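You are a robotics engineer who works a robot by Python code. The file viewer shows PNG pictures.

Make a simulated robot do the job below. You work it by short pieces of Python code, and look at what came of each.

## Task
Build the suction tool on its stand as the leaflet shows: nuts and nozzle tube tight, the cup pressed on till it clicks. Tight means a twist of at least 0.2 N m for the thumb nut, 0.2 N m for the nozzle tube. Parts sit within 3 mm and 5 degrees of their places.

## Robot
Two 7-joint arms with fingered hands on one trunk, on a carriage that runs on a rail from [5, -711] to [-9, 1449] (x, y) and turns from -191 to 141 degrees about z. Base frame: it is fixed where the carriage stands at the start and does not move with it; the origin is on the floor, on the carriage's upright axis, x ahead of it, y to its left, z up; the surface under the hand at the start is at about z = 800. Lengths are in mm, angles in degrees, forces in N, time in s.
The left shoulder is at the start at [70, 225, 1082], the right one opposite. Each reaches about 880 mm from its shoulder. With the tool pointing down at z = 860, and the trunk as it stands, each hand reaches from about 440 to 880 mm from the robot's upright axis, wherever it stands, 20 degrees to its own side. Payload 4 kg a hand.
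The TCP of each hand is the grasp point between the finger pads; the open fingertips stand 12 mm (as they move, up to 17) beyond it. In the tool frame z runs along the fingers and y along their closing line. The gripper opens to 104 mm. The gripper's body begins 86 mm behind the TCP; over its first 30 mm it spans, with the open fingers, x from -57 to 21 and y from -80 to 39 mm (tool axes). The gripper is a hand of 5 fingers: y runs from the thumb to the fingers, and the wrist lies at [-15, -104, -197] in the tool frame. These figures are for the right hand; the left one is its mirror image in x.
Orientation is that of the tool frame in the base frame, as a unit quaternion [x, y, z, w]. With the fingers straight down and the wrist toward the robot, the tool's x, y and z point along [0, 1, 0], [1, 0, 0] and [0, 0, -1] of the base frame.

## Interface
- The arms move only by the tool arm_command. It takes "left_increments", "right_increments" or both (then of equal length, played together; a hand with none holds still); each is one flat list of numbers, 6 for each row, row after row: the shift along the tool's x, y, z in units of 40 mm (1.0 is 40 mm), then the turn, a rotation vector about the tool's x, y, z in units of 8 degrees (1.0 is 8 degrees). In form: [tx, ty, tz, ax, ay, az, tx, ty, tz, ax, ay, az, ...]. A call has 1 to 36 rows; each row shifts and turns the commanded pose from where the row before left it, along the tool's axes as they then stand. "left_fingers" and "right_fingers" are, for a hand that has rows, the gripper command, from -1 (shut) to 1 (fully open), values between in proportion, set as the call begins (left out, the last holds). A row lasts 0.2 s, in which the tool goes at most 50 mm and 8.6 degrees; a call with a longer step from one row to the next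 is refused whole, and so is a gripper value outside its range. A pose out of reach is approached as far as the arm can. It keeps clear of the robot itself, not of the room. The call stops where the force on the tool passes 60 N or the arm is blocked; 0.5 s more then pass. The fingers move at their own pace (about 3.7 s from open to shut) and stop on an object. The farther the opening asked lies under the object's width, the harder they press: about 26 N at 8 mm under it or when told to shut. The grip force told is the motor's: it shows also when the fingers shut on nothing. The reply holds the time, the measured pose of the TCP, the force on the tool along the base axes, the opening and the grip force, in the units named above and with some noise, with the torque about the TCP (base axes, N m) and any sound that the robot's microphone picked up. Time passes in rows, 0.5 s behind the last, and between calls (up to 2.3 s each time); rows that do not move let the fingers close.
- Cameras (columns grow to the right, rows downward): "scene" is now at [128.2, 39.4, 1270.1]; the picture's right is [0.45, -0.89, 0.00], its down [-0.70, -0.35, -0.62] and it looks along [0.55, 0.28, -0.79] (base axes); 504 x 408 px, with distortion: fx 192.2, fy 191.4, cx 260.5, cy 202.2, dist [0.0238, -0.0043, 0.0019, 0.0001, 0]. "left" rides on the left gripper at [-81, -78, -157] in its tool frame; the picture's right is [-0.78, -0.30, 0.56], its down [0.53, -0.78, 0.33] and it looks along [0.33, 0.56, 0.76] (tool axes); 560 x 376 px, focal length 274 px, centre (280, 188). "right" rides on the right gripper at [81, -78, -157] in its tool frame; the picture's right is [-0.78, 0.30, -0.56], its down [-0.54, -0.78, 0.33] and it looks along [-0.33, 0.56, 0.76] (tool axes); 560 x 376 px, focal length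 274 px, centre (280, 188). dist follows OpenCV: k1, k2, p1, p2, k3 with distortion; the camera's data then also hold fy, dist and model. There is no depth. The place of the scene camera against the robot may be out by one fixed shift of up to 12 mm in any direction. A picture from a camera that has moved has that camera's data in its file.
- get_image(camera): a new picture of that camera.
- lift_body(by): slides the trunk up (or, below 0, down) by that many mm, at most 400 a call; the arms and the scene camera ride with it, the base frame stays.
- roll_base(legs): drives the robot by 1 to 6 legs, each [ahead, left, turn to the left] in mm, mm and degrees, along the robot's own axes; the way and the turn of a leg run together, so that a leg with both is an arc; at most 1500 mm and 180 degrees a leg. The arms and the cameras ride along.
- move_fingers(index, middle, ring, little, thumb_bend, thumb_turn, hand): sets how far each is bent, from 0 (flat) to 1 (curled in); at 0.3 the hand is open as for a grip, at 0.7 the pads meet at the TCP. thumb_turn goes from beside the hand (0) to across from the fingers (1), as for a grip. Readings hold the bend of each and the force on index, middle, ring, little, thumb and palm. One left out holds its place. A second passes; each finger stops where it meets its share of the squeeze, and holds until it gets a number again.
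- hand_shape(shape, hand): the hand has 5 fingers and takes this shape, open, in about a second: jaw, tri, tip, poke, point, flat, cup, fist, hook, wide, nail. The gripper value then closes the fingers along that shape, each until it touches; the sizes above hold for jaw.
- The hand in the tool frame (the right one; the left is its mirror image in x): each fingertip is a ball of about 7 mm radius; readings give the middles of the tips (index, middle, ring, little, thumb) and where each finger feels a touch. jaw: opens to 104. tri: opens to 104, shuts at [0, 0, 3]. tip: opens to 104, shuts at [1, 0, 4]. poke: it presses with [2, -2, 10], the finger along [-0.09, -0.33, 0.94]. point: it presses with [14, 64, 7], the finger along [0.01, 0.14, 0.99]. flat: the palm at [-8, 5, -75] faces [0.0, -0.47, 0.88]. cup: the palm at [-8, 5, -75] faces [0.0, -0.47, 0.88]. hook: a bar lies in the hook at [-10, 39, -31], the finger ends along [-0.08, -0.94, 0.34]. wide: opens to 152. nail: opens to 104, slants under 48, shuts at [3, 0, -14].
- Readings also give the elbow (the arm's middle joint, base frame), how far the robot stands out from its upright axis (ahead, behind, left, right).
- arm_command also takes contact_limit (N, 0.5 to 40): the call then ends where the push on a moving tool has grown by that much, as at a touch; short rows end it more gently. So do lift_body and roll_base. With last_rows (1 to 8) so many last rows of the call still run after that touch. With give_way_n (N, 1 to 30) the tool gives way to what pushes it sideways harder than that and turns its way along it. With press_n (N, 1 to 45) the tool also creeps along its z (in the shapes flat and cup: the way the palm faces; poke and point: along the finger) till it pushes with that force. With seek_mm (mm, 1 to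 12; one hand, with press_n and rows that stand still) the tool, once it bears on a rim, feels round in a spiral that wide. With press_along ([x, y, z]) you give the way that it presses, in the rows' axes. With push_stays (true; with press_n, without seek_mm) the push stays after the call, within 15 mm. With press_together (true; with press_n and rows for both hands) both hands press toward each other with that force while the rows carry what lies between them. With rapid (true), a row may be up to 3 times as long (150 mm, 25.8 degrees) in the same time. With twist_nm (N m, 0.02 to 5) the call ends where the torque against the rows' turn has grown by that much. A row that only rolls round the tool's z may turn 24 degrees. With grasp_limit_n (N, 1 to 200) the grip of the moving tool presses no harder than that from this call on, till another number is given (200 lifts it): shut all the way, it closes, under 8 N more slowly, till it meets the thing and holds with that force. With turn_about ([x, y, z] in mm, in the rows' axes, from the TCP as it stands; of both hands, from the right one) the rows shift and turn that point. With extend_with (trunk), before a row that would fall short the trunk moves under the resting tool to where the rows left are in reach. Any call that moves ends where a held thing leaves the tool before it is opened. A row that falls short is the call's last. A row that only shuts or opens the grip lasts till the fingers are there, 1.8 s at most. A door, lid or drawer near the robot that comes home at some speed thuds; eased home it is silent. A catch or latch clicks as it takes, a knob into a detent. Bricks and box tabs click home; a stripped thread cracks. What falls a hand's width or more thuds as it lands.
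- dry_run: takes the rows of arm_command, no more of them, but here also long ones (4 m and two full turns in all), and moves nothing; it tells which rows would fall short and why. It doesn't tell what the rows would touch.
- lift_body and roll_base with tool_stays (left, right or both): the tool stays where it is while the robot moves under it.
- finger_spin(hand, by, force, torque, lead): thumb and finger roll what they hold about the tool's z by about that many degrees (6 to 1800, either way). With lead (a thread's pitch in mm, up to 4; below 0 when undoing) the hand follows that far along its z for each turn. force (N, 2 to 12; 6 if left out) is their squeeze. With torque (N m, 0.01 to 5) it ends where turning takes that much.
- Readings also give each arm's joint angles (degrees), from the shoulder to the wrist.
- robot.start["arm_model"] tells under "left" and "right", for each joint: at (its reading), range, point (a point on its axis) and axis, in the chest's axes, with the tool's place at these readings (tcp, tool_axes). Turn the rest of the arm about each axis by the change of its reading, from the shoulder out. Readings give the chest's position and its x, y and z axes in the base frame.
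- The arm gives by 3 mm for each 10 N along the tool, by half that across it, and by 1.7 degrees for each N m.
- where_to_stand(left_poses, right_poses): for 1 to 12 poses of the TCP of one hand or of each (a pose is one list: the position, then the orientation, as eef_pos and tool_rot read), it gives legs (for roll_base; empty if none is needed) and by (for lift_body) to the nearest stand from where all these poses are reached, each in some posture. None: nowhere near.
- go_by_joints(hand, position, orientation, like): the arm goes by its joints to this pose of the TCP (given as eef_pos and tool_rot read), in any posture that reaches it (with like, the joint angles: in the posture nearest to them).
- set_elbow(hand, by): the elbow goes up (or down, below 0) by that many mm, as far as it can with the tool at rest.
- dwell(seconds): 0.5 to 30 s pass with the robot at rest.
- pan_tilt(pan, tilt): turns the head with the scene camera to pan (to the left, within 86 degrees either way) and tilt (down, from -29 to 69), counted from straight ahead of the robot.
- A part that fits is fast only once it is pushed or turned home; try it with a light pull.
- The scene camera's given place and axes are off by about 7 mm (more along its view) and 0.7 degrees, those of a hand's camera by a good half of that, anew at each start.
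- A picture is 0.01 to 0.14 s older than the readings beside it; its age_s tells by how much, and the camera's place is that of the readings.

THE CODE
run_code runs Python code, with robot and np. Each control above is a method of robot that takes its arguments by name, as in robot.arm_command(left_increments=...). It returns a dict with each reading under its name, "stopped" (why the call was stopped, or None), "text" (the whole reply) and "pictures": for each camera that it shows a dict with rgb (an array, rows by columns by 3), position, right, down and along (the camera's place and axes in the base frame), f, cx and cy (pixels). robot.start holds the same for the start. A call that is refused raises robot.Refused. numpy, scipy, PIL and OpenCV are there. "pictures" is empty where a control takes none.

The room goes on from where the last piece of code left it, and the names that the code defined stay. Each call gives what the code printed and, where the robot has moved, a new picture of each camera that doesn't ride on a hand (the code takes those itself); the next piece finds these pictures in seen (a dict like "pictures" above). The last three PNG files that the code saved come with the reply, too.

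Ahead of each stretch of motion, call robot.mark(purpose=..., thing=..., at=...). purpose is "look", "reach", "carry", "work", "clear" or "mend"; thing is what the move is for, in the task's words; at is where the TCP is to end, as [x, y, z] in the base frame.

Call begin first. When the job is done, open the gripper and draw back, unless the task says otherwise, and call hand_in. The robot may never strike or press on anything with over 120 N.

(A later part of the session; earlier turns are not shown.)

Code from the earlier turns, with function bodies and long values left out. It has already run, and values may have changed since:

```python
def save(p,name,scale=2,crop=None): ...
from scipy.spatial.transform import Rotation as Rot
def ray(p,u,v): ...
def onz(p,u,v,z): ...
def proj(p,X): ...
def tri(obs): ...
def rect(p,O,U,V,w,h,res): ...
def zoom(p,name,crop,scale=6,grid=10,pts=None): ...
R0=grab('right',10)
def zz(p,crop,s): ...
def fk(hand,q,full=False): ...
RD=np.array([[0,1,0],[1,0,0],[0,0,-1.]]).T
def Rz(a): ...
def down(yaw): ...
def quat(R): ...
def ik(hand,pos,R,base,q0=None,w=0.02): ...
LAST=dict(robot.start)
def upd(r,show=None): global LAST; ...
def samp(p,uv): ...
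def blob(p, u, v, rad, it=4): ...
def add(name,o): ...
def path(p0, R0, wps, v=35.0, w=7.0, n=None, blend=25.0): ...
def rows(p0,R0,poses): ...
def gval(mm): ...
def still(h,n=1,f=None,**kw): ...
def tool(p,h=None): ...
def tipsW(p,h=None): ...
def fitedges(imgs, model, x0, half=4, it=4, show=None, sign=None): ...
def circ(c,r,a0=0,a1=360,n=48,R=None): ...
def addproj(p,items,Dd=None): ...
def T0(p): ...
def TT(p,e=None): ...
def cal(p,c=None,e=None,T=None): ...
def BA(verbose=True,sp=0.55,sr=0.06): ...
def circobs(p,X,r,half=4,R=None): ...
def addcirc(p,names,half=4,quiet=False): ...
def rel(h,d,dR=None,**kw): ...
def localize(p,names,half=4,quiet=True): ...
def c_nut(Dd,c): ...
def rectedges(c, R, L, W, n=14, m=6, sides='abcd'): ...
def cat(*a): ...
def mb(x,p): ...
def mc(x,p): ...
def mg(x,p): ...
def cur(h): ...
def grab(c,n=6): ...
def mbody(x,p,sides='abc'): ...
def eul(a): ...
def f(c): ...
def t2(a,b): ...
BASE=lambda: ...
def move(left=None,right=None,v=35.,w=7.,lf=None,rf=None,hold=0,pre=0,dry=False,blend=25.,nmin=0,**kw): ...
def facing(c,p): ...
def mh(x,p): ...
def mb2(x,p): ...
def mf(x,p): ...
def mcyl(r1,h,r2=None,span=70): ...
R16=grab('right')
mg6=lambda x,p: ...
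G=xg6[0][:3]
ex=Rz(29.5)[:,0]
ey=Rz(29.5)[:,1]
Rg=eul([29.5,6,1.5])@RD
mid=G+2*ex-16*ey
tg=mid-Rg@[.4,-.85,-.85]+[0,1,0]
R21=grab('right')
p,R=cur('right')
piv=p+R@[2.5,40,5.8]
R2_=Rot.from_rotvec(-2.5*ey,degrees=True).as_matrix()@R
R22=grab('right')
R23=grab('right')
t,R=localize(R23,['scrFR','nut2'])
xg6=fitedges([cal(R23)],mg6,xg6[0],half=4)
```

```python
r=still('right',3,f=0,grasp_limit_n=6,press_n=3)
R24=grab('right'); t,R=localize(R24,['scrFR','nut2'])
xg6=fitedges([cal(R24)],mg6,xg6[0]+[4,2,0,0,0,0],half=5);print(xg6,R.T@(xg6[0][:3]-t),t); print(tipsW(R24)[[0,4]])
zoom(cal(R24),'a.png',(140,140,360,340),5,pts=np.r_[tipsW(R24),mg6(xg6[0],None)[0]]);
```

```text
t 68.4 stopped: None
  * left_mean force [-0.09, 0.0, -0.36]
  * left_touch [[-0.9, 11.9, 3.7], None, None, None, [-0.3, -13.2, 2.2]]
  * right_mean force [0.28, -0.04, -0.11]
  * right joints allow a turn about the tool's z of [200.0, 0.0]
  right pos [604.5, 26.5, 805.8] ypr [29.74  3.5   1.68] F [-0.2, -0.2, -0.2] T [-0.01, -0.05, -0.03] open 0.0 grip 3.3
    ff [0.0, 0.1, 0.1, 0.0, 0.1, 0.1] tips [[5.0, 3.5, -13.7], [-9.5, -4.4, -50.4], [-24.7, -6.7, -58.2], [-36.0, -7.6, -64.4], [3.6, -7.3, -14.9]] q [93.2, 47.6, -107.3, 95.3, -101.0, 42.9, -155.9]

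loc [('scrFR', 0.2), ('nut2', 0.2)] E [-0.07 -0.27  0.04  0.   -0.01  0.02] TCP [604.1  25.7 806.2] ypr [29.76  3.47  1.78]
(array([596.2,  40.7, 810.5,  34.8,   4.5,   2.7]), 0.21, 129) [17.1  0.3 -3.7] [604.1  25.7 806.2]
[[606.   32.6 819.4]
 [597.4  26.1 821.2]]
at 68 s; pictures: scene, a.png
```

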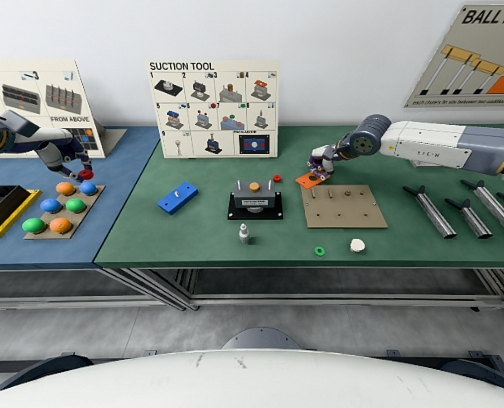

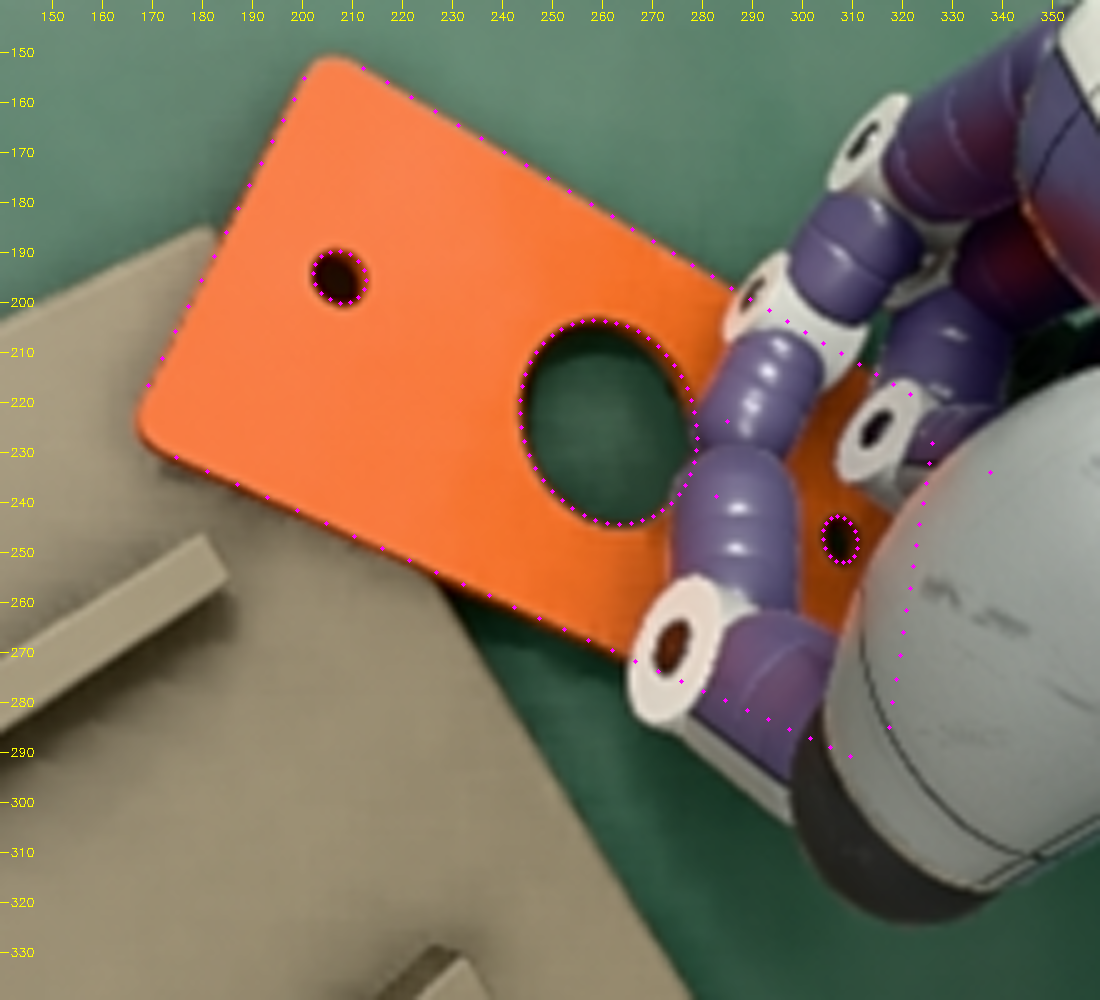

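```python
G=xg6[0][:3].copy(); ya=34.8; ex=Rz(ya)[:,0]; ey=Rz(ya)[:,1]
Rg=eul([ya,2.2,0])@RD
mid=G+2.0*ex-14*ey; mid[2]=810
tg=mid-Rg@[0,-.6,3.4]; print(tg)
robot.mark(purpose='mend',thing='gasket',at=list(map(float,tg)))
w=[(tg+[0,0,22],Rg)]
move(right=w+[(tg,Rg)],dry=True)
r=move(right=w,v=15,grasp_limit_n=200)
upd(robot.hand_shape(shape='tri',hand='right'),'right')
r=still('right',1,f=63)
R25=grab('right'); t,R=localize(R25,['scrFR','nut2'])
xg6=fitedges([cal(R25),cal(R24)],mg6,xg6[0],half=2);print(xg6,R.T@(xg6[0][:3]-t),t); print(tipsW(R25)[[0,1,4]])
zoom(cal(R25),'a.png',(140,140,360,340),5,pts=np.r_[tipsW(R25),mg6(xg6[0],None)[0]]);
```

```text
[606.4  30.7 813.4]
3 rows; every row is in reach
t 69.5 stopped: None
  * left_touch [[-1.5, 12.4, 4.1], None, None, None, [-1.6, -13.4, 3.0]]
  * right joints allow a turn about the tool's z of [340.0, 0.0]
  right pos [606.1, 32.1, 834.9] ypr [34.66  2.2  -0.25] F [-0.1, -0.6, -0.8] T [-0.01, 0.02, 0.02] open 0.0 grip 2.8
    ff [0.0, 0.0, 0.0, 0.0, 0.0, 0.1] tips [[4.2, 3.7, -13.5], [-7.9, -4.5, -52.4], [-24.2, -6.8, -60.0], [-36.1, -7.1, -65.8], [3.6, -7.3, -14.9]] q [95.6, 47.9, -105.7, 96.3, -98.1, 44.5, -162.2]
t 70.3 stopped: None
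  * left_touch [[-0.8, 12.8, 3.4], None, None, None, [-1.6, -13.2, 3.1]]
  right pos [606.1, 32.1, 834.5] ypr [34.56  2.4  -0.36] F [0.6, 0.1, 0.1] T [0.0, -0.01, 0.01] open 97.8 grip 0.1
    ff [0.0, 0.0, 0.1, 0.1, 0.0, 0.0] tips [[8.0, 56.1, 3.6], [-9.5, 55.4, 3.9], [-24.3, -8.3, -57.3], [-37.2, -8.7, -61.2], [-0.5, -57.2, 2.5]] q [95.5, 47.9, -105.7, 96.2, -98.1, 44.5, -162.2]
t 71.7 stopped: None
  * left_mean force [-0.09, -0.14, -0.38]
  * left_touch [[-1.0, 12.0, 4.1], None, None, None, [-1.0, -12.8, 2.6]]
  * right_mean force [-0.03, 0.18, 0.06]
  * right joints allow a turn about the tool's z of [340.0, 0.0]
  right pos [606.1, 32.1, 834.6] ypr [34.56  2.4  -0.36] F [0.5, 0.4, -0.9] T [0.0, 0.0, -0.02] open 62.9 grip 0.0
    ff [0.0, 0.0, 0.1, 0.0, 0.1, 0.0] tips [[7.6, 38.1, 3.7], [-9.0, 38.3, 4.1], [-24.6, -6.0, -56.3], [-36.7, -8.1, -61.8], [0.3, -38.5, 3.0]] q [95.5, 47.9, -105.7, 96.2, -98.1, 44.5, -162.2]

loc [('scrFR', 0.1), ('nut2', 0.1)] E [ 0.15 -0.29  0.14  0.   -0.01  0.  ] TCP [606.2  31.1 835.2] ypr [34.55  2.37 -0.28]
(array([596.2,  40.7, 810.4,  34.7,   4.4,   2.5]), 0.2, 276) [13.6 -1.8 24.8] [606.2  31.1 835.2]
[[633.   59.8 829.3]
 [642.6  46.3 829. ]
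 [574.2  10.4 833.2]]
at 72 s; pictures: scene, a.png
```

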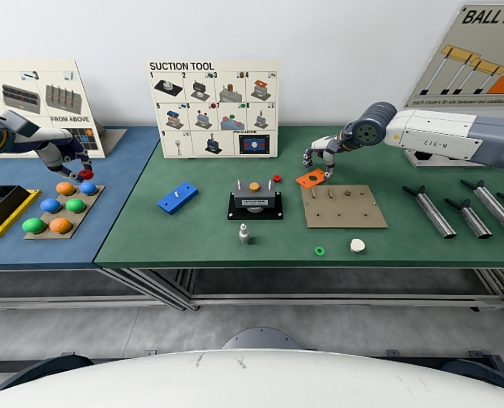

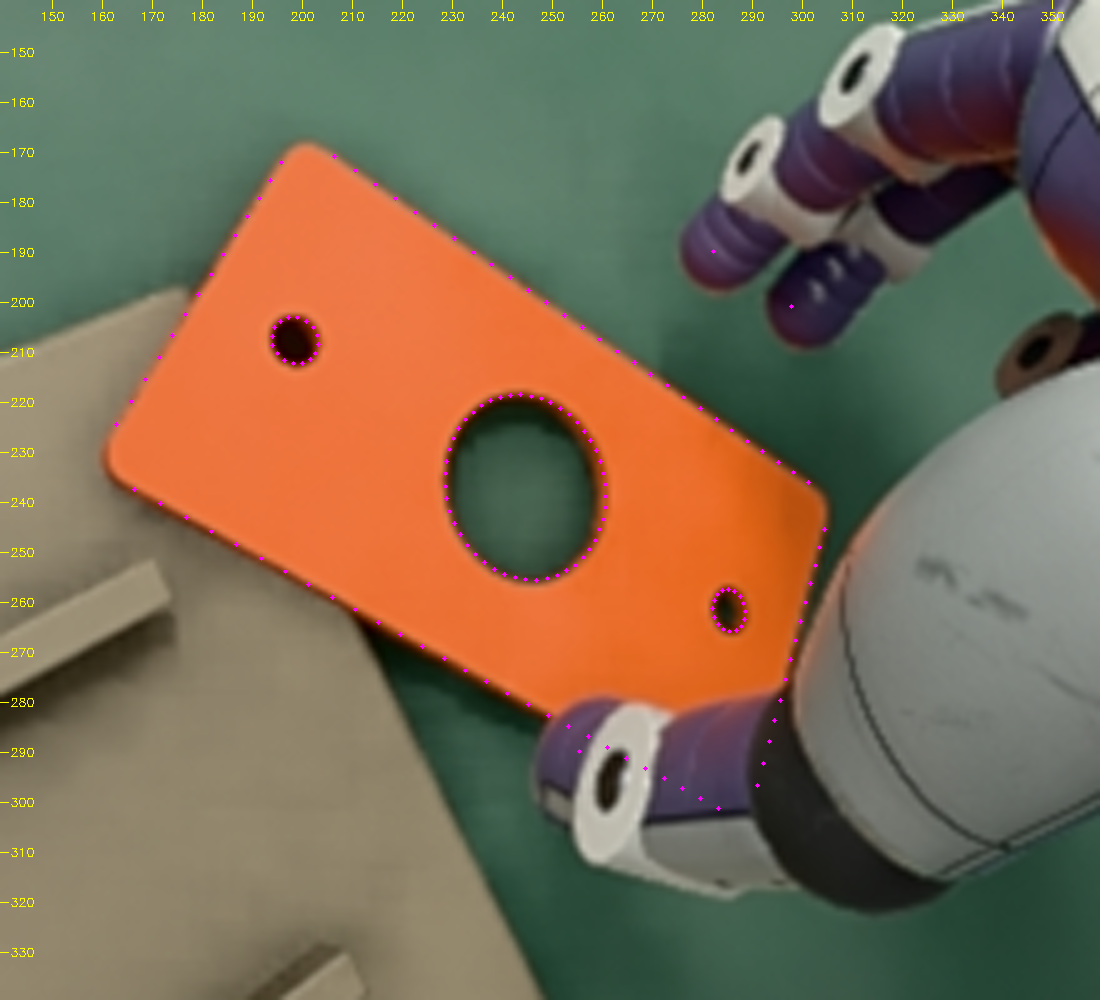

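```python
robot.mark(purpose='reach',thing='gasket',at=[605.5,30,812.5])
r=rel('right',-0.7*ex+[0,0,-26],v=4,contact_limit=3)
R26=grab('right'); t,R=localize(R26,['scrFR','nut2'])
xg6=fitedges([cal(R26)],mg6,xg6[0],half=2);print(xg6,R.T@(xg6[0][:3]-t),t); print(tipsW(R26)[[0,1,4]])
zoom(cal(R26),'a.png',(140,140,360,340),5,pts=np.r_[tipsW(R26),mg6(xg6[0],None)[0]]);
```

```text
t 73.9 stopped: stopped in row 8 (right hand): the force on the tool changed by as much as was asked; the commanded pose now lies on the row's line, as far along as the tool got
  * left_touch [[-1.3, 11.8, 4.5], None, None, None, [-0.6, -12.9, 2.9]]
  * right_touch [[12.9, 41.3, 12.5], None, None, None, None]
  * right joints allow a turn about the tool's z of [350.0, 0.0]
  * stopped in row 8 (right hand) the force on the tool changed by as much as was asked; the commanded pose now lies on the row's line, as far along as the tool got
  right pos [605.8, 30.4, 813.4] ypr [34.56  2.25 -0.4 ] F [-0.4, -1.4, 1.0] T [0.01, 0.02, -0.03] open 63.2 grip 0.0
    ff [0.6, 0.0, 0.0, 0.0, 0.0, 0.0] tips [[7.6, 38.1, 3.7], [-9.0, 38.3, 4.1], [-24.6, -6.0, -56.3], [-36.7, -8.1, -61.8], [0.3, -38.5, 3.0]] q [93.3, 47.7, -106.2, 95.8, -100.2, 42.5, -161.5]

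loc [('scrFR', 0.0), ('nut2', 0.1)] E [-0.05 -0.01  0.2   0.01  0.   -0.  ] TCP [605.5  30.3 814.2] ypr [34.54  2.17 -0.31]
(array([596.1,  40.8, 811. ,  34.8,   4.5,   2.6]), 0.19, 145) [14.  -1.7  3.2] [605.5  30.3 814.2]
[[632.7  58.1 808.2]
 [642.3  44.6 807.9]
 [573.9   8.7 811.9]]
at 74 s; pictures: scene, a.png
```

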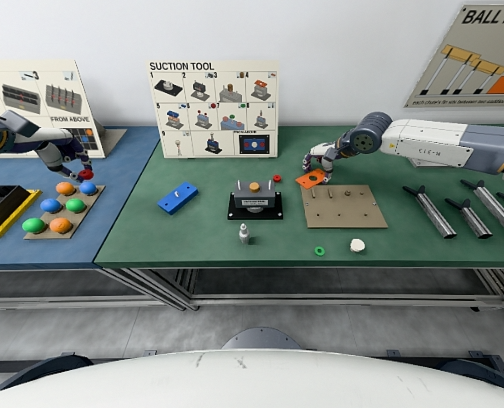

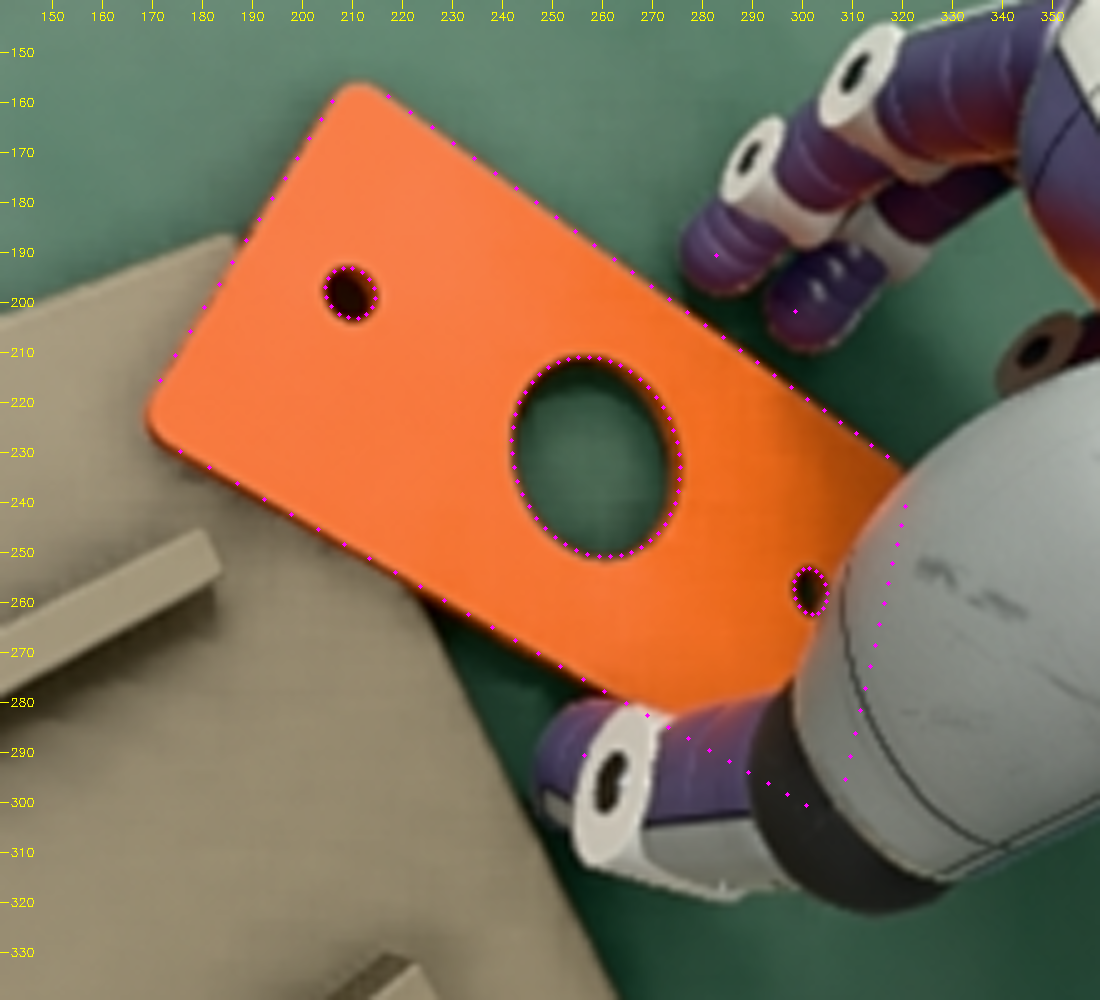

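```python
r=still('right',2,f=44,grasp_limit_n=5,press_n=3)
R27=grab('right'); t,R=localize(R27,['scrFR','nut2'])
xg7=fitedges([cal(R27)],mg6,xg6[0]+[1,.7,0,0,0,0],half=4,it=6);print(xg7,R.T@(xg7[0][:3]-t),t); print(tipsW(R27)[[0,1,4]])
zoom(cal(R27),'a.png',(140,140,360,340),5,pts=np.r_[tipsW(R27),mg6(xg7[0],None)[0]]);
```

```text
t 75.5 stopped: None
  * left_mean force [-0.06, -0.2, -0.2]
  * left_touch [[-1.0, 11.7, 4.1], None, None, None, [-0.7, -13.1, 2.8]]
  * right_mean force [-0.51, -0.16, 3.49]
  * right_touch [[8.1, 27.7, 6.7], [-8.4, 28.8, 8.0], None, None, [-0.3, -26.7, 5.1]]
  * right joints allow a turn about the tool's z of [350.0, 0.0]
  right pos [605.7, 30.0, 813.8] ypr [34.56  2.25 -0.4 ] F [0.2, 0.6, 2.7] T [0.02, -0.03, -0.03] open 49.9 grip 5.4
    ff [2.1, 2.1, 0.0, 0.1, 4.4, 0.0] tips [[9.1, 33.0, 4.0], [-9.1, 33.3, 3.5], [-25.1, -7.4, -62.6], [-36.2, -7.9, -67.2], [0.7, -33.5, 3.8]] q [93.3, 47.8, -106.2, 95.8, -100.2, 42.5, -161.6]

loc [('scrFR', 0.1), ('nut2', 0.1)] E [-0.11 -0.02  0.12  0.   -0.    0.01] TCP [605.3  29.9 814.5] ypr [34.56  2.18 -0.34]
(array([597. ,  42. , 811. ,  36.3,   4.5,   2.3]), 0.21, 137) [14.7  0.1  3.4] [605.3  29.9 814.5]
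[[627.6  56.1 808.4]
 [638.2  41.3 809.1]
 [577.6  11.5 811.3]]
at 76 s; pictures: scene, a.png
```

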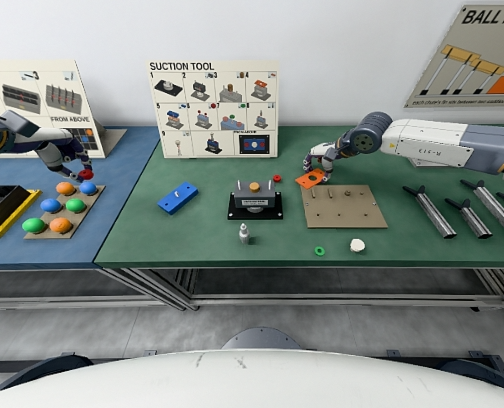

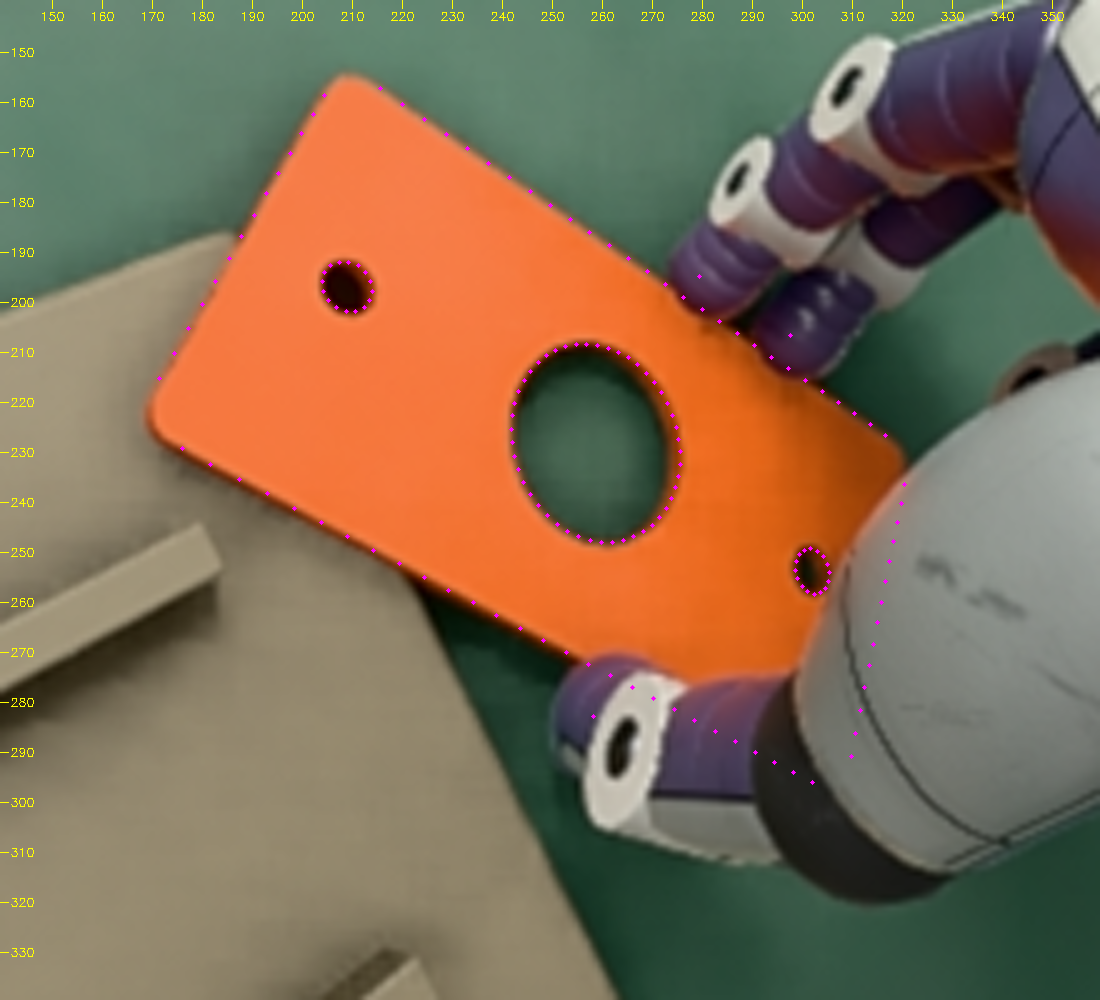

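```python
robot.mark(purpose='carry',thing='gasket',at=[483,218,892])
def inhand(p,x):
    t,R=TT(p); return R.T@(x[:3]-t),R.T@eul(x[3:6])
def predict(p,ih):
    t,R=TT(p); return np.r_[t+R@ih[0],Rot.from_matrix(R@ih[1]).as_euler('ZYX',degrees=True)]
def tcp_for(ih,pos,Ro):
    R=Ro@ih[1].T; return np.array(pos,float)-R@ih[0],R
ih=inhand(R27,xg7[0])
p,R=cur('right')
r=move(right=[(p+[0,0,16],R),(p+[-3,4,42],tcp_for(ih,p,Rz(34))[1])],v=9,blend=5)
R28=grab('right'); t,R=localize(R28,['scrFR','nut2'])
xg8=fitedges([cal(R28)],mg6,predict(R28,ih),half=4,it=6);ih=inhand(R28,xg8[0]);print(xg8,ih[0])
zoom(cal(R28),'a.png',(140,140,360,340),5,pts=mg6(xg8[0],None)[0]);
```

```text
t 76.7 stopped: stopped in row 5 (right hand): the held thing left the tool; the commanded pose is now the measured one
  * left_touch [[-1.3, 10.9, 4.4], None, None, None, [-1.1, -14.1, 3.5]]
  * right joints allow a turn about the tool's z of [350.0, 0.0]
  * stopped in row 5 (right hand) the held thing left the tool; the commanded pose is now the measured one
  right pos [604.0, 32.2, 843.4] ypr [33.65 -0.51 -1.68] F [0.9, 0.6, -0.1] T [-0.02, 0.02, -0.03] open 42.4 grip 0.1
    ff [0.0, 0.0, 0.0, 0.0, 0.0, 0.0] tips [[7.3, 29.5, 4.3], [-9.5, 29.0, 4.2], [-24.9, -7.4, -56.3], [-36.6, -8.4, -61.9], [-0.2, -29.9, 2.8]] q [95.7, 49.7, -105.1, 99.8, -103.6, 43.8, -157.2]

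loc [('scrFR', 0.1), ('nut2', 0.1)] E [-0.12 -0.02  0.18  0.    0.    0.  ] TCP [603.4  31.8 844.3] ypr [33.62 -0.35 -1.64]
(array([596.2,  43.6, 835.3,  34.8,   0.1,  -2.2]), 0.13, 34) [14.   0.5  8.5]
at 77 s; pictures: scene, a.png
```

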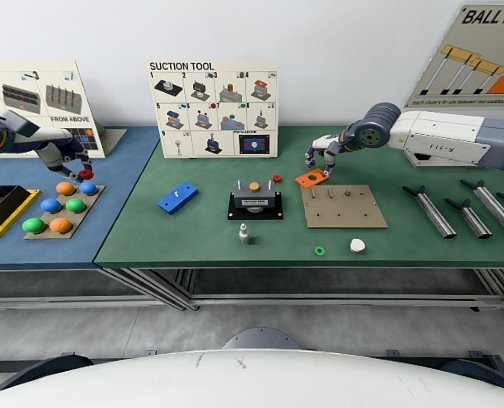

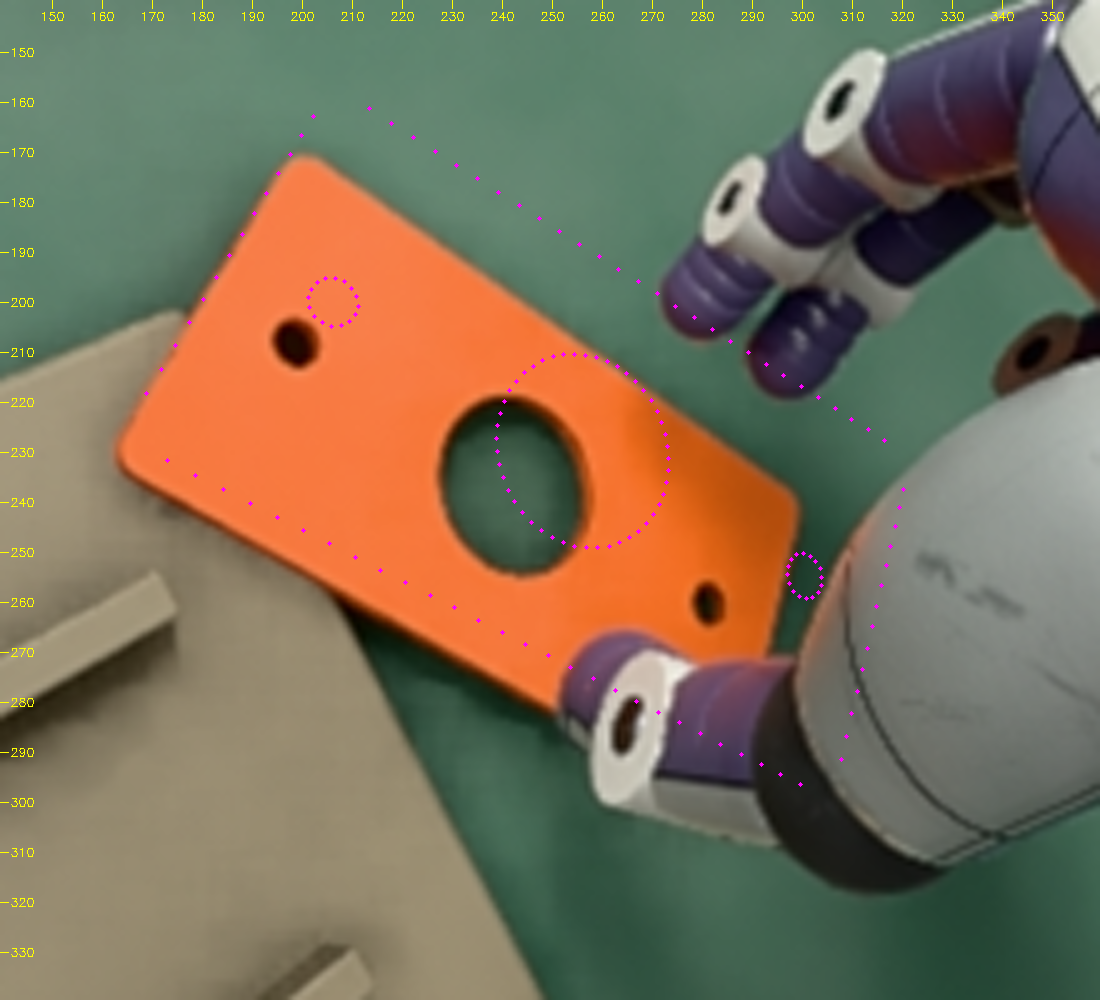

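```python
xg8=fitedges([cal(R28)],mg6,xg7[0],half=5,it=7);print(xg8)
print('rib1 end',tri([(cal(R28),171.5,254),(cal(R16),179.5,292),(cal(R0),49,306.5)]),tri([(cal(R28),175.3,261.5),(cal(R16),185,300),(cal(R0),53,308.5)]))
BASE=lambda:(LAST['robot x, y, heading'][0],LAST['robot x, y, heading'][1],LAST['robot x, y, heading'][2],LAST['chest position'][2])
for ya in (55,65,75,85):
    ex=Rz(ya)[:,0]; ey=Rz(ya)[:,1]
    NL=np.array([549,45,0.]); Gc=NL+28*ex-55*ey; xf_=(Gc+28*ex-55*ey)[0]-1.5
    h=lambda P:8*(xf_-P[0])/(xf_-563.7)+3
    for yl in (16,22):
        th=Gc-28*ex+yl*ey; i_=Gc+28*ex+(yl+9)*ey; m_=Gc+28*ex+(yl-9)*ey
        print(ya,yl,Gc[:2],'tops',np.round([h(th),h(i_),h(m_)],1),'clear',round((th-9*ex)[0]-563.7,1),round((i_+7*ex)[0]-563.7,1))
    P_=Gc+19*ey;P_[2]=814
    print(ik('right',P_,down(ya),BASE(),LAST['right_joint angles']))
    move(right=[([605,30,814],down(36)),(P_,down(ya)),(P_+[0,0,60],down(ya))],dry=True)
```

```text
(array([598. ,  42.1, 811.2,  33.9,   4.5,   2.5]), 0.1, 154)
rib1 end (array([542.3,  56.3, 819.3]), [0.2, 0.4, 0.2]) (array([541.7,  51.1, 821.9]), [0.1, 0.6, 0.5])
55 16 [610.1  36.4] tops [9.7 7.8 6.7] clear 12.1 46.0
55 22 [610.1  36.4] tops [10.1  8.2  7.1] clear 7.2 41.1
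(array([ 110.2,   41.5, -131.8,  100.7,  -90.1,   22.6, -172. ]), np.float64(32.74547075091192), np.float64(9.826294444792438e-09))
7 rows; right hand would fall short: row 3, 4, 5, 6 (row 3: joint 7 at its end (1 is at the shoulder); short by 5.0 mm and 4.0 degrees; another posture of the arm reaches the last pose; with extend_with the robot looks for a place from which the rows are in reach)
65 16 [610.7  47.1] tops [9.5 8.3 7.1] clear 16.8 39.1
65 22 [610.7  47.1] tops [9.9 8.7 7.5] clear 11.4 33.7
(array([ 118.4,   33.5, -146.4,  103.3,  -90.1,    9. , -172. ]), np.float64(55.41990580019831), np.float64(2.5627855393395294e-10))
8 rows; right hand would fall short: row 3, 4, 5, 6 (row 3: joint 7 at its end (1 is at the shoulder); short by 7.0 mm and 5.0 degrees; another posture of the arm reaches the last pose; with extend_with the robot looks for a place from which the rows are in reach)
75 16 [609.4  57.8] tops [9.2 8.8 7.5] clear 20.6 30.6
75 22 [609.4  57.8] tops [9.7 9.2 7.9] clear 14.8 24.8
(array([ 118.3,   32.4, -147. ,  104.9,  -97.3,    6.3, -172. ]), np.float64(75.4434712316897), np.float64(4.689582056016661e-12))
10 rows; right hand would fall short: row 3, 4, 5, 6, 7, 8, 10 (row 3: joint 7 at its end (1 is at the shoulder); short by 5.0 mm and 4.0 degrees; another posture of the arm reaches the last pose; with extend_with the robot looks for a place from which the rows are in reach)
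85 16 [606.2  68.1] tops [9.  9.4 7.9] clear 23.4 20.7
85 22 [606.2  68.1] tops [9.5 9.9 8.4] clear 17.4 14.7
(array([ 117.7,   31.7, -147. ,  106.3, -105.1,    4.3, -172. ]), np.float64(94.52529179809224), np.float64(1.4554757399309892e-10))
11 rows; right hand would fall short: row 3, 4, 5, 6, 7, 8, 9, 10 (row 3: joint 7 at its end (1 is at the shoulder); short by 6.0 mm and 6.0 degrees; another posture of the arm reaches the last pose; with extend_with the robot looks for a place from which the rows are in reach)
at 77 s; pictures: scene
```

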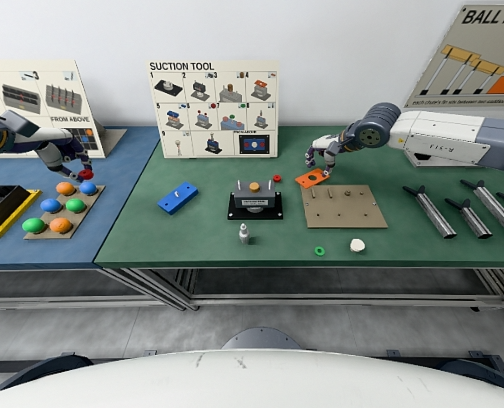

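```python
G=xg8[0][:3].copy(); G[:2]+=[0.3,-0.1]
robot.mark(purpose='mend',thing='gasket',at=[589,26,814])
upd(robot.hand_shape(shape='tip',hand='right'),'right')
Rg=eul([24,12,0])@RD
ix=np.r_[G[:2]-2.5*Rz(24)[:2,0],812.0]
tg=ix-Rg@[0.5,16.5,4.0]; print(tg)
move(right=[(tg+[0,0,18],Rg),(tg,Rg)],dry=True)
r=move(right=[(tg+[0,0,16],Rg)],v=3,w=1.5,rf=19,hold=3,grasp_limit_n=200)
R29=grab('right'); t,R=localize(R29,['scrFR','nut2'])
xg9=fitedges([cal(R29)],mg6,xg8[0],half=2);print(xg9); print(tipsW(R29)[[0,4]],ix)
zoom(cal(R29),'a.png',(140,140,360,340),5,pts=np.r_[tipsW(R29),mg6(xg9[0],None)[0]]);
```

```text
t 77.6 stopped: None
  * left_touch [[-0.7, 11.9, 4.2], None, None, None, [-1.1, -12.4, 3.1]]
  right pos [604.1, 32.3, 843.4] ypr [33.7  -0.2  -1.58] F [0.0, -0.6, -0.5] T [0.0, 0.03, -0.03] open 90.9 grip 0.1
    ff [0.0, 0.0, 0.0, 0.0, 0.0, 0.0] tips [[-0.1, 58.3, 2.8], [-9.6, -3.6, -43.2], [-24.8, -7.1, -54.8], [-36.6, -8.4, -61.9], [0.4, -57.7, 1.9]] q [95.7, 49.6, -105.1, 99.7, -103.5, 43.9, -157.2]
[582.3  34.3 819.3]
4 rows; every row is in reach
t 81.0 stopped: None
  * left_mean force [0.03, 0.2, -0.16]
  * left_touch [[-2.1, 13.4, 3.5], None, None, None, [-2.3, -13.0, 2.8]]
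  * right_mean force [0.0, -0.61, 0.35]
  * right joints allow a turn about the tool's z of [160.0, -10.0]
  right pos [582.2, 33.9, 834.6] ypr [23.97 11.43  0.1 ] F [0.1, -0.1, -0.2] T [-0.01, -0.02, -0.03] open 19.0 grip 0.2
    ff [0.0, 0.1, 0.1, 0.0, 0.0, 0.0] tips [[0.1, 15.4, 4.5], [-8.9, -4.2, -46.6], [-24.9, -7.3, -55.7], [-36.7, -9.0, -62.1], [-0.1, -16.8, 3.3]] q [97.6, 44.8, -106.1, 97.8, -99.8, 56.5, -147.1]

loc [('scrFR', 0.1), ('nut2', 0.1)] E [-0.64  0.47  0.37  0.01  0.    0.01] TCP [581.3  34.4 835.8] ypr [24.   11.57  0.09]
(array([598.4,  42.1, 810.3,  33.4,   4.3,   1.1]), 0.2, 124)
[[595.1  39.8 827.1]
 [566.6  26.9 834.7]] [596.   40.9 812. ]
at 81 s; pictures: scene, a.png
```

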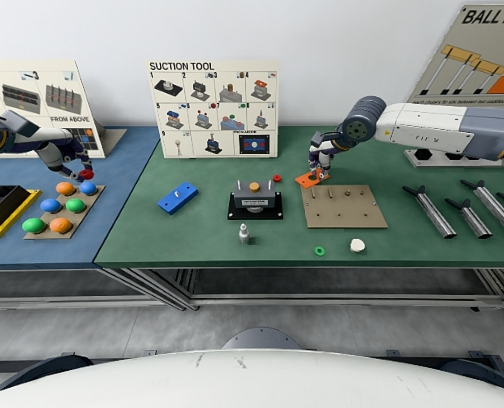

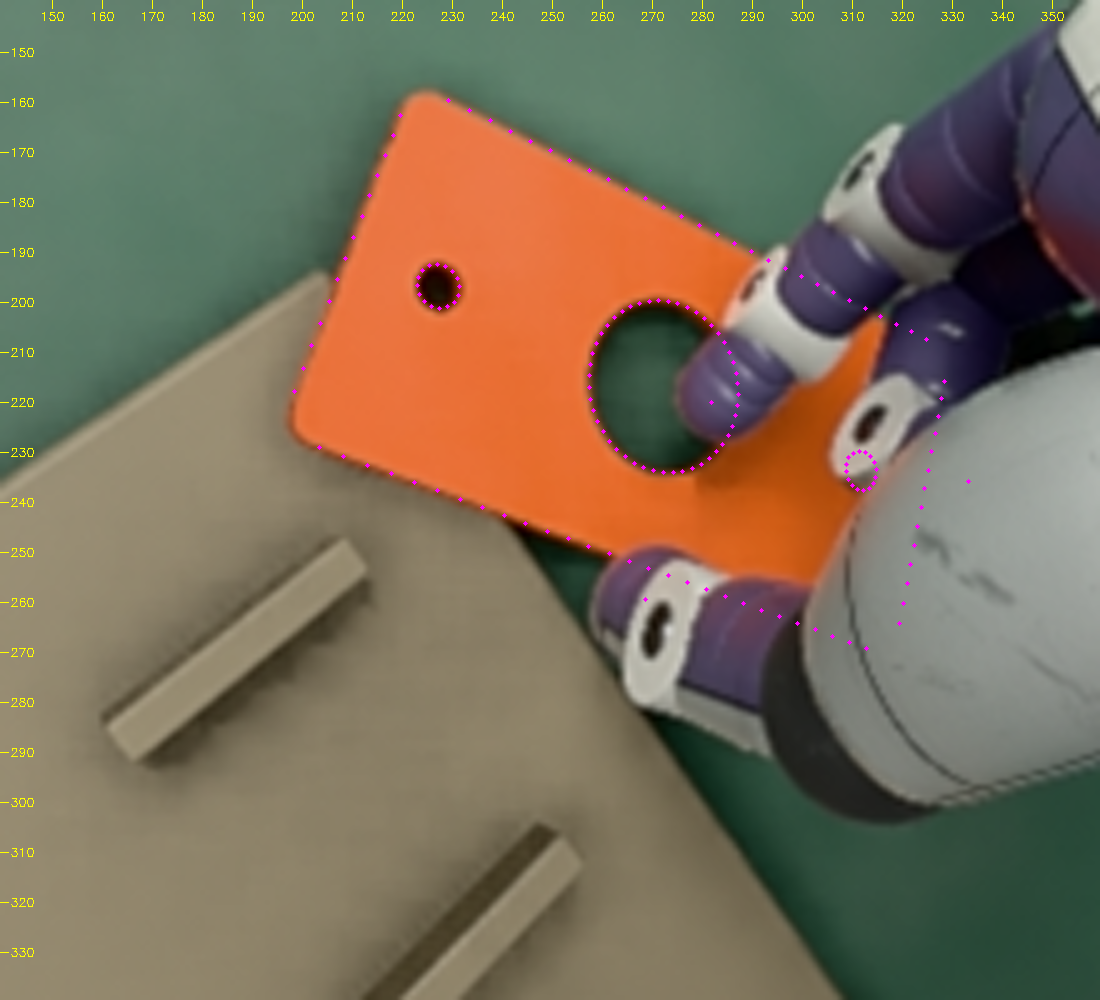

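```python
p,R=cur('right'); a=p+[0.8,1.0,-16.5]
r=move(right=[(a,R),(a+17*Rz(-18)[:,0]+[0,0,-.5],R)],v=5,blend=2,contact_limit=5)
R30=grab('right'); t,R=localize(R30,['scrFR','nut2'])
best=None
for ya in (28,33,38):
  for dy in (-6,0):
    z=fitedges([cal(R30)],mg6,[606,40+dy,810.8,ya,4.3,2.5],half=5,it=7)
    if best is None or z[2]/(z[1]+.2)>best[2]/(best[1]+.2): best=z
xg9=best;print(xg9); print(tipsW(R30)[[0,4]])
zoom(cal(R30),'a.png',(140,140,360,340),5,pts=np.r_[tipsW(R30),mg6(xg9[0],None)[0]]);
```

```text
t 83.2 stopped: None
  * left_touch [[-0.3, 12.4, 4.4], None, None, None, [-2.8, -13.1, 3.4]]
  * right_touch [[-4.8, 18.9, 7.9], None, None, None, None]
  * right joints allow a turn about the tool's z of [150.0, -10.0]
  right pos [598.5, 28.4, 818.0] ypr [23.97 11.43  0.1 ] F [-0.2, -0.5, 1.1] T [-0.01, 0.03, 0.0] open 18.9 grip 0.1
    ff [1.0, 0.1, 0.0, 0.0, 0.1, 0.0] tips [[0.1, 15.4, 4.5], [-8.9, -4.2, -46.6], [-24.9, -7.3, -55.7], [-36.7, -9.0, -62.1], [-0.1, -16.8, 3.3]] q [95.2, 43.3, -106.1, 93.2, -99.5, 54.6, -150.1]

loc [('scrFR', 0.1), ('nut2', 0.1)] E [-1.13 -0.1   0.13  0.    0.01  0.  ] TCP [598.   29.2 819.1] ypr [24.06 11.46  0.02]
(array([603.4,  40.3, 810.6,  34.1,   4.8,   2.4]), 0.2, 127)
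[[611.4  34.3 810.5]
 [582.9  21.4 818.1]]
at 83 s; pictures: scene, a.png
```

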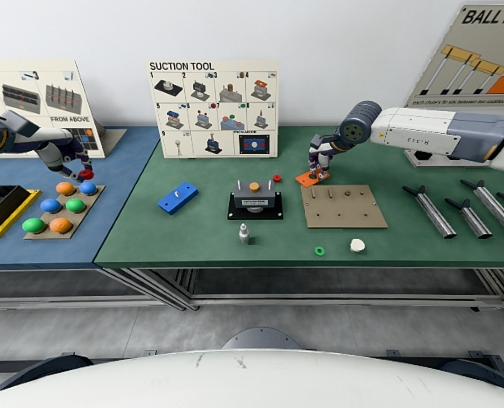

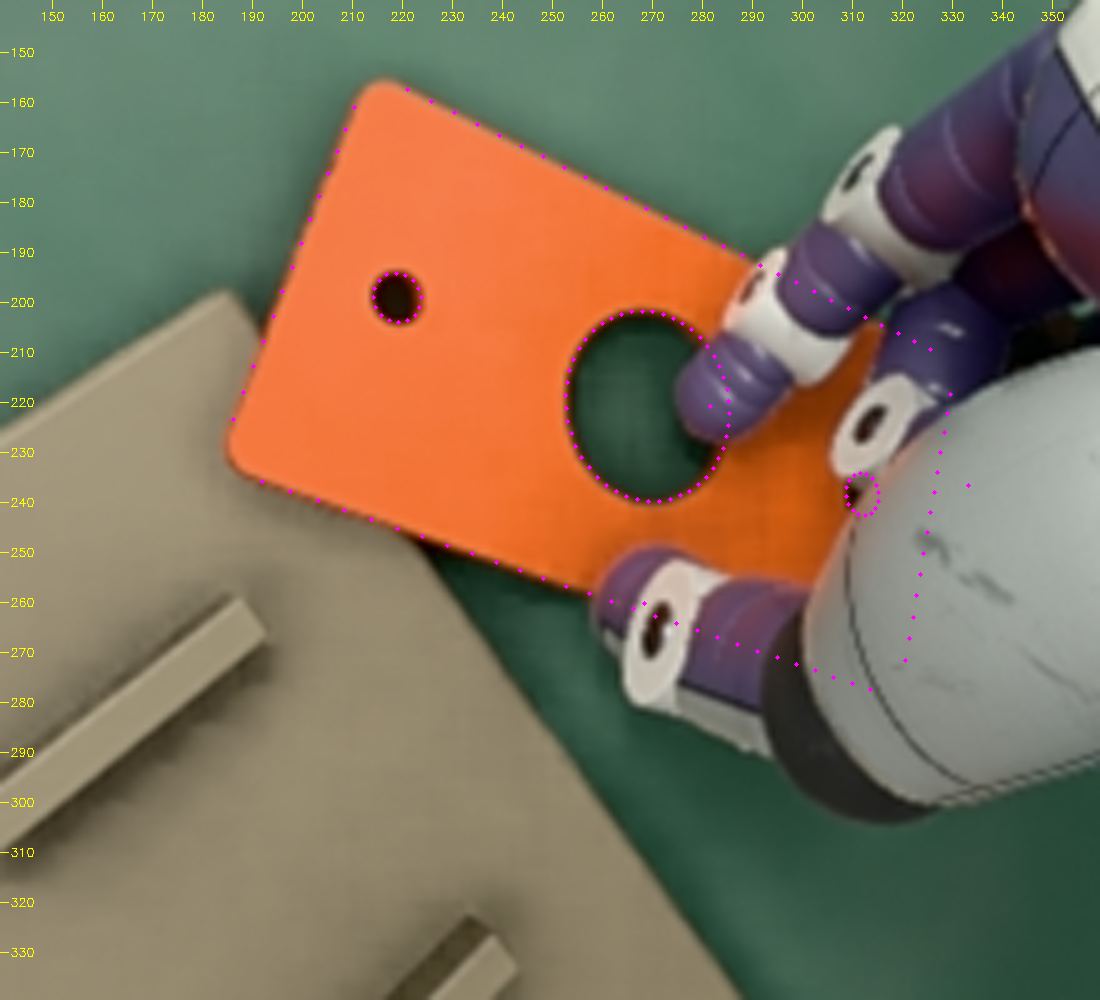

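```python
G=xg9[0][:3].copy(); ya=xg9[0][3]; ex=Rz(ya)[:,0]; ey=Rz(ya)[:,1]
I=np.array([0.1,15.4,4.3]); ix=G-4.3*ex+0.5*ey
Ra=eul([29,9,0])@RD; Rb=eul([ya,-1,0])@RD
w=[(np.r_[ix[:2],810.3]-Ra@I,Ra),(np.r_[ix[:2],810]-Rb@I,Rb),(np.r_[ix[:2],806]-Rb@I,Rb)]
robot.mark(purpose='reach',thing='gasket',at=list(map(float,w[1][0])))
r=move(right=w,v=3,w=3,blend=2,contact_limit=3)
R31=grab('right'); t,R=localize(R31,['scrFR','nut2'])
xg9=fitedges([cal(R31)],mg6,xg9[0],half=3,it=6);print(xg9,inhand(R31,xg9[0])[0]); print(tipsW(R31)[[0,4]])
zoom(cal(R31),'a.png',(140,120,360,320),5,pts=np.r_[tipsW(R31),mg6(xg9[0],None)[0]]);
```

```text
t 85.9 stopped: stopped in row 10 (right hand): the force on the tool changed by as much as was asked; the commanded pose now lies on the row's line, as far along as the tool got
  * left_touch [[-1.5, 11.8, 3.9], None, None, None, [0.0, -13.4, 3.4]]
  * right_touch [None, None, None, None, [3.1, -24.8, 5.2]]
  * right joints allow a turn about the tool's z of [340.0, 0.0]
  * stopped in row 10 (right hand) the force on the tool changed by as much as was asked; the commanded pose now lies on the row's line, as far along as the tool got
  right pos [586.3, 29.6, 812.6] ypr [33.95 -0.41 -0.04] F [0.2, 0.0, -0.3] T [0.02, 0.02, -0.01] open 21.7 grip 0.0
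    ff [0.1, 0.1, 0.0, 0.1, 0.4, 0.0] tips [[-0.3, 16.7, 2.9], [-8.9, -4.2, -46.6], [-24.9, -7.3, -55.7], [-36.7, -9.0, -62.1], [-0.1, -16.8, 3.3]] q [91.6, 51.7, -104.9, 101.8, -106.6, 41.0, -156.0]

loc [('scrFR', 0.0), ('nut2', 0.0)] E [ 0.13 -0.08  0.09  0.   -0.   -0.  ] TCP [587.1  29.6 813.7] ypr [33.94 -0.47 -0.04]
(array([602.6,  40.1, 811.6,  34.2,   4.6,   2.9]), 0.18, 117) [ 0.1 18.7  2.3]
[[600.3  38.7 809.8]
 [572.4  20.1 809.2]]
at 86 s; pictures: scene, a.png
```

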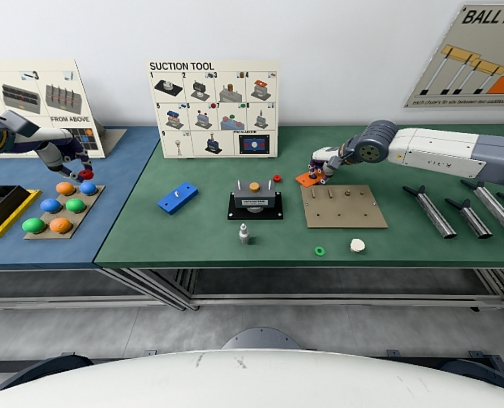

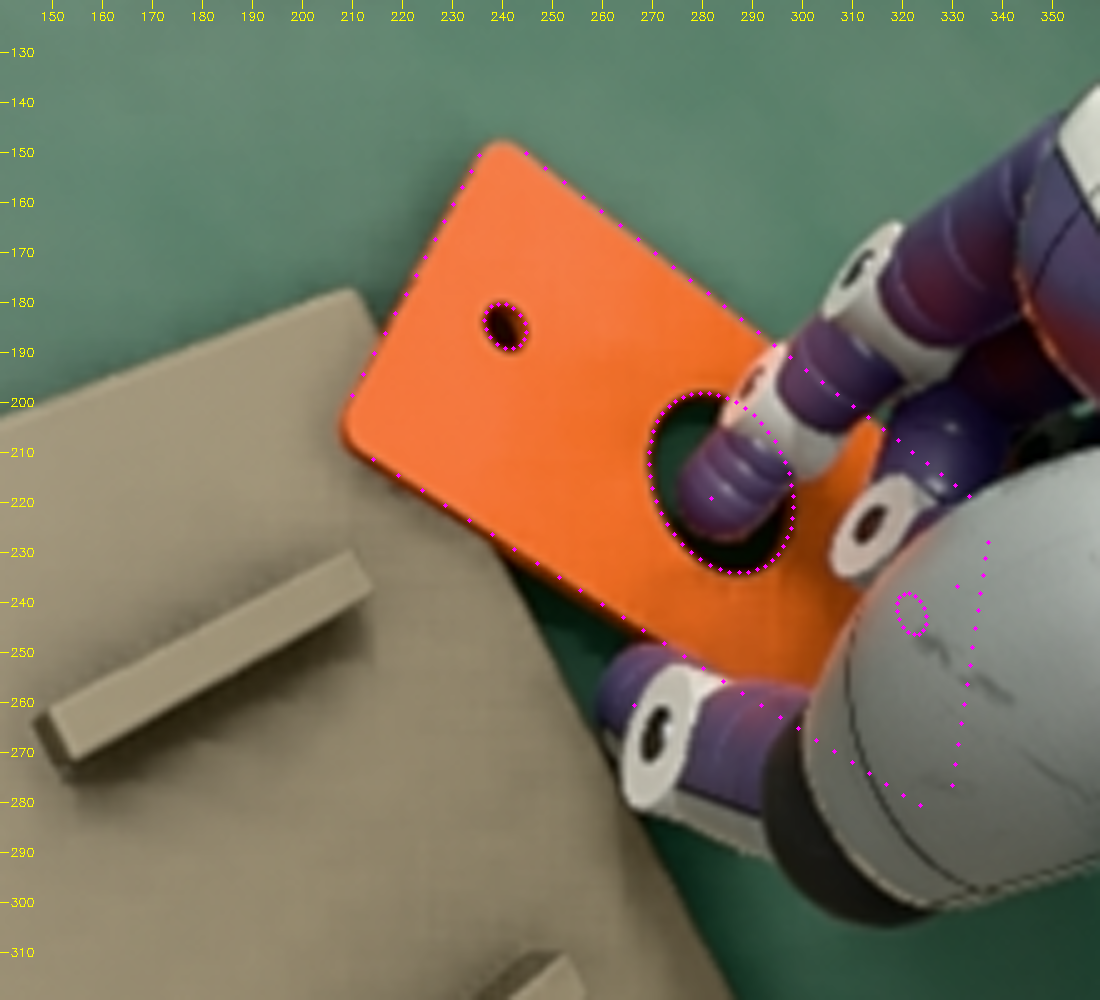

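```python
r=rel('right',0.6*ex+[0,0,-0.7],hold=3,rf=6,grasp_limit_n=5)
R32=grab('right'); t,R=localize(R32,['scrFR','nut2'])
xg10=fitedges([cal(R32)],mg6,xg9[0]+[1.5,1,0,0,0,0],half=4,it=6);print(xg10,inhand(R32,xg10[0])[0]); print(tipsW(R32)[[0,4]])
zoom(cal(R32),'a.png',(140,120,360,320),5,pts=np.r_[tipsW(R32),mg6(xg10[0],None)[0]]);
```

```text
t 87.6 stopped: None
  * left_mean force [0.26, -0.27, -0.35]
  * left_touch [[-0.7, 11.4, 3.6], None, None, None, [-0.7, -13.1, 3.5]]
  * right_mean force [0.05, -0.29, 0.83]
  * right_touch [[1.1, 7.2, 4.8], None, None, None, [-0.4, -5.6, 3.2]]
  * right joints allow a turn about the tool's z of [340.0, 0.0]
  right pos [586.2, 29.6, 812.8] ypr [33.95 -0.41 -0.04] F [-0.6, 0.5, 0.8] T [0.03, 0.05, 0.02] open 7.7 grip 4.2
    ff [4.8, 0.1, 0.0, 0.0, 4.6, 0.0] tips [[1.6, 12.6, 3.5], [-9.3, -3.1, -55.5], [-24.5, -6.2, -63.0], [-36.9, -6.7, -69.4], [0.2, -11.8, 3.3]] q [91.6, 51.7, -104.9, 101.8, -106.6, 41.1, -156.0]

loc [('scrFR', 0.0), ('nut2', 0.0)] E [ 0.18  0.    0.11  0.    0.   -0.  ] TCP [587.1  29.6 813.9] ypr [33.92 -0.46 -0.03]
(array([604.6,  42. , 811.3,  35.4,   4.4,   3.2]), 0.11, 105) [ 0.6 21.5  2.7]
[[595.8  38.  809.4]
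 [576.3  23.2 809.4]]
at 88 s; pictures: scene, a.png
```

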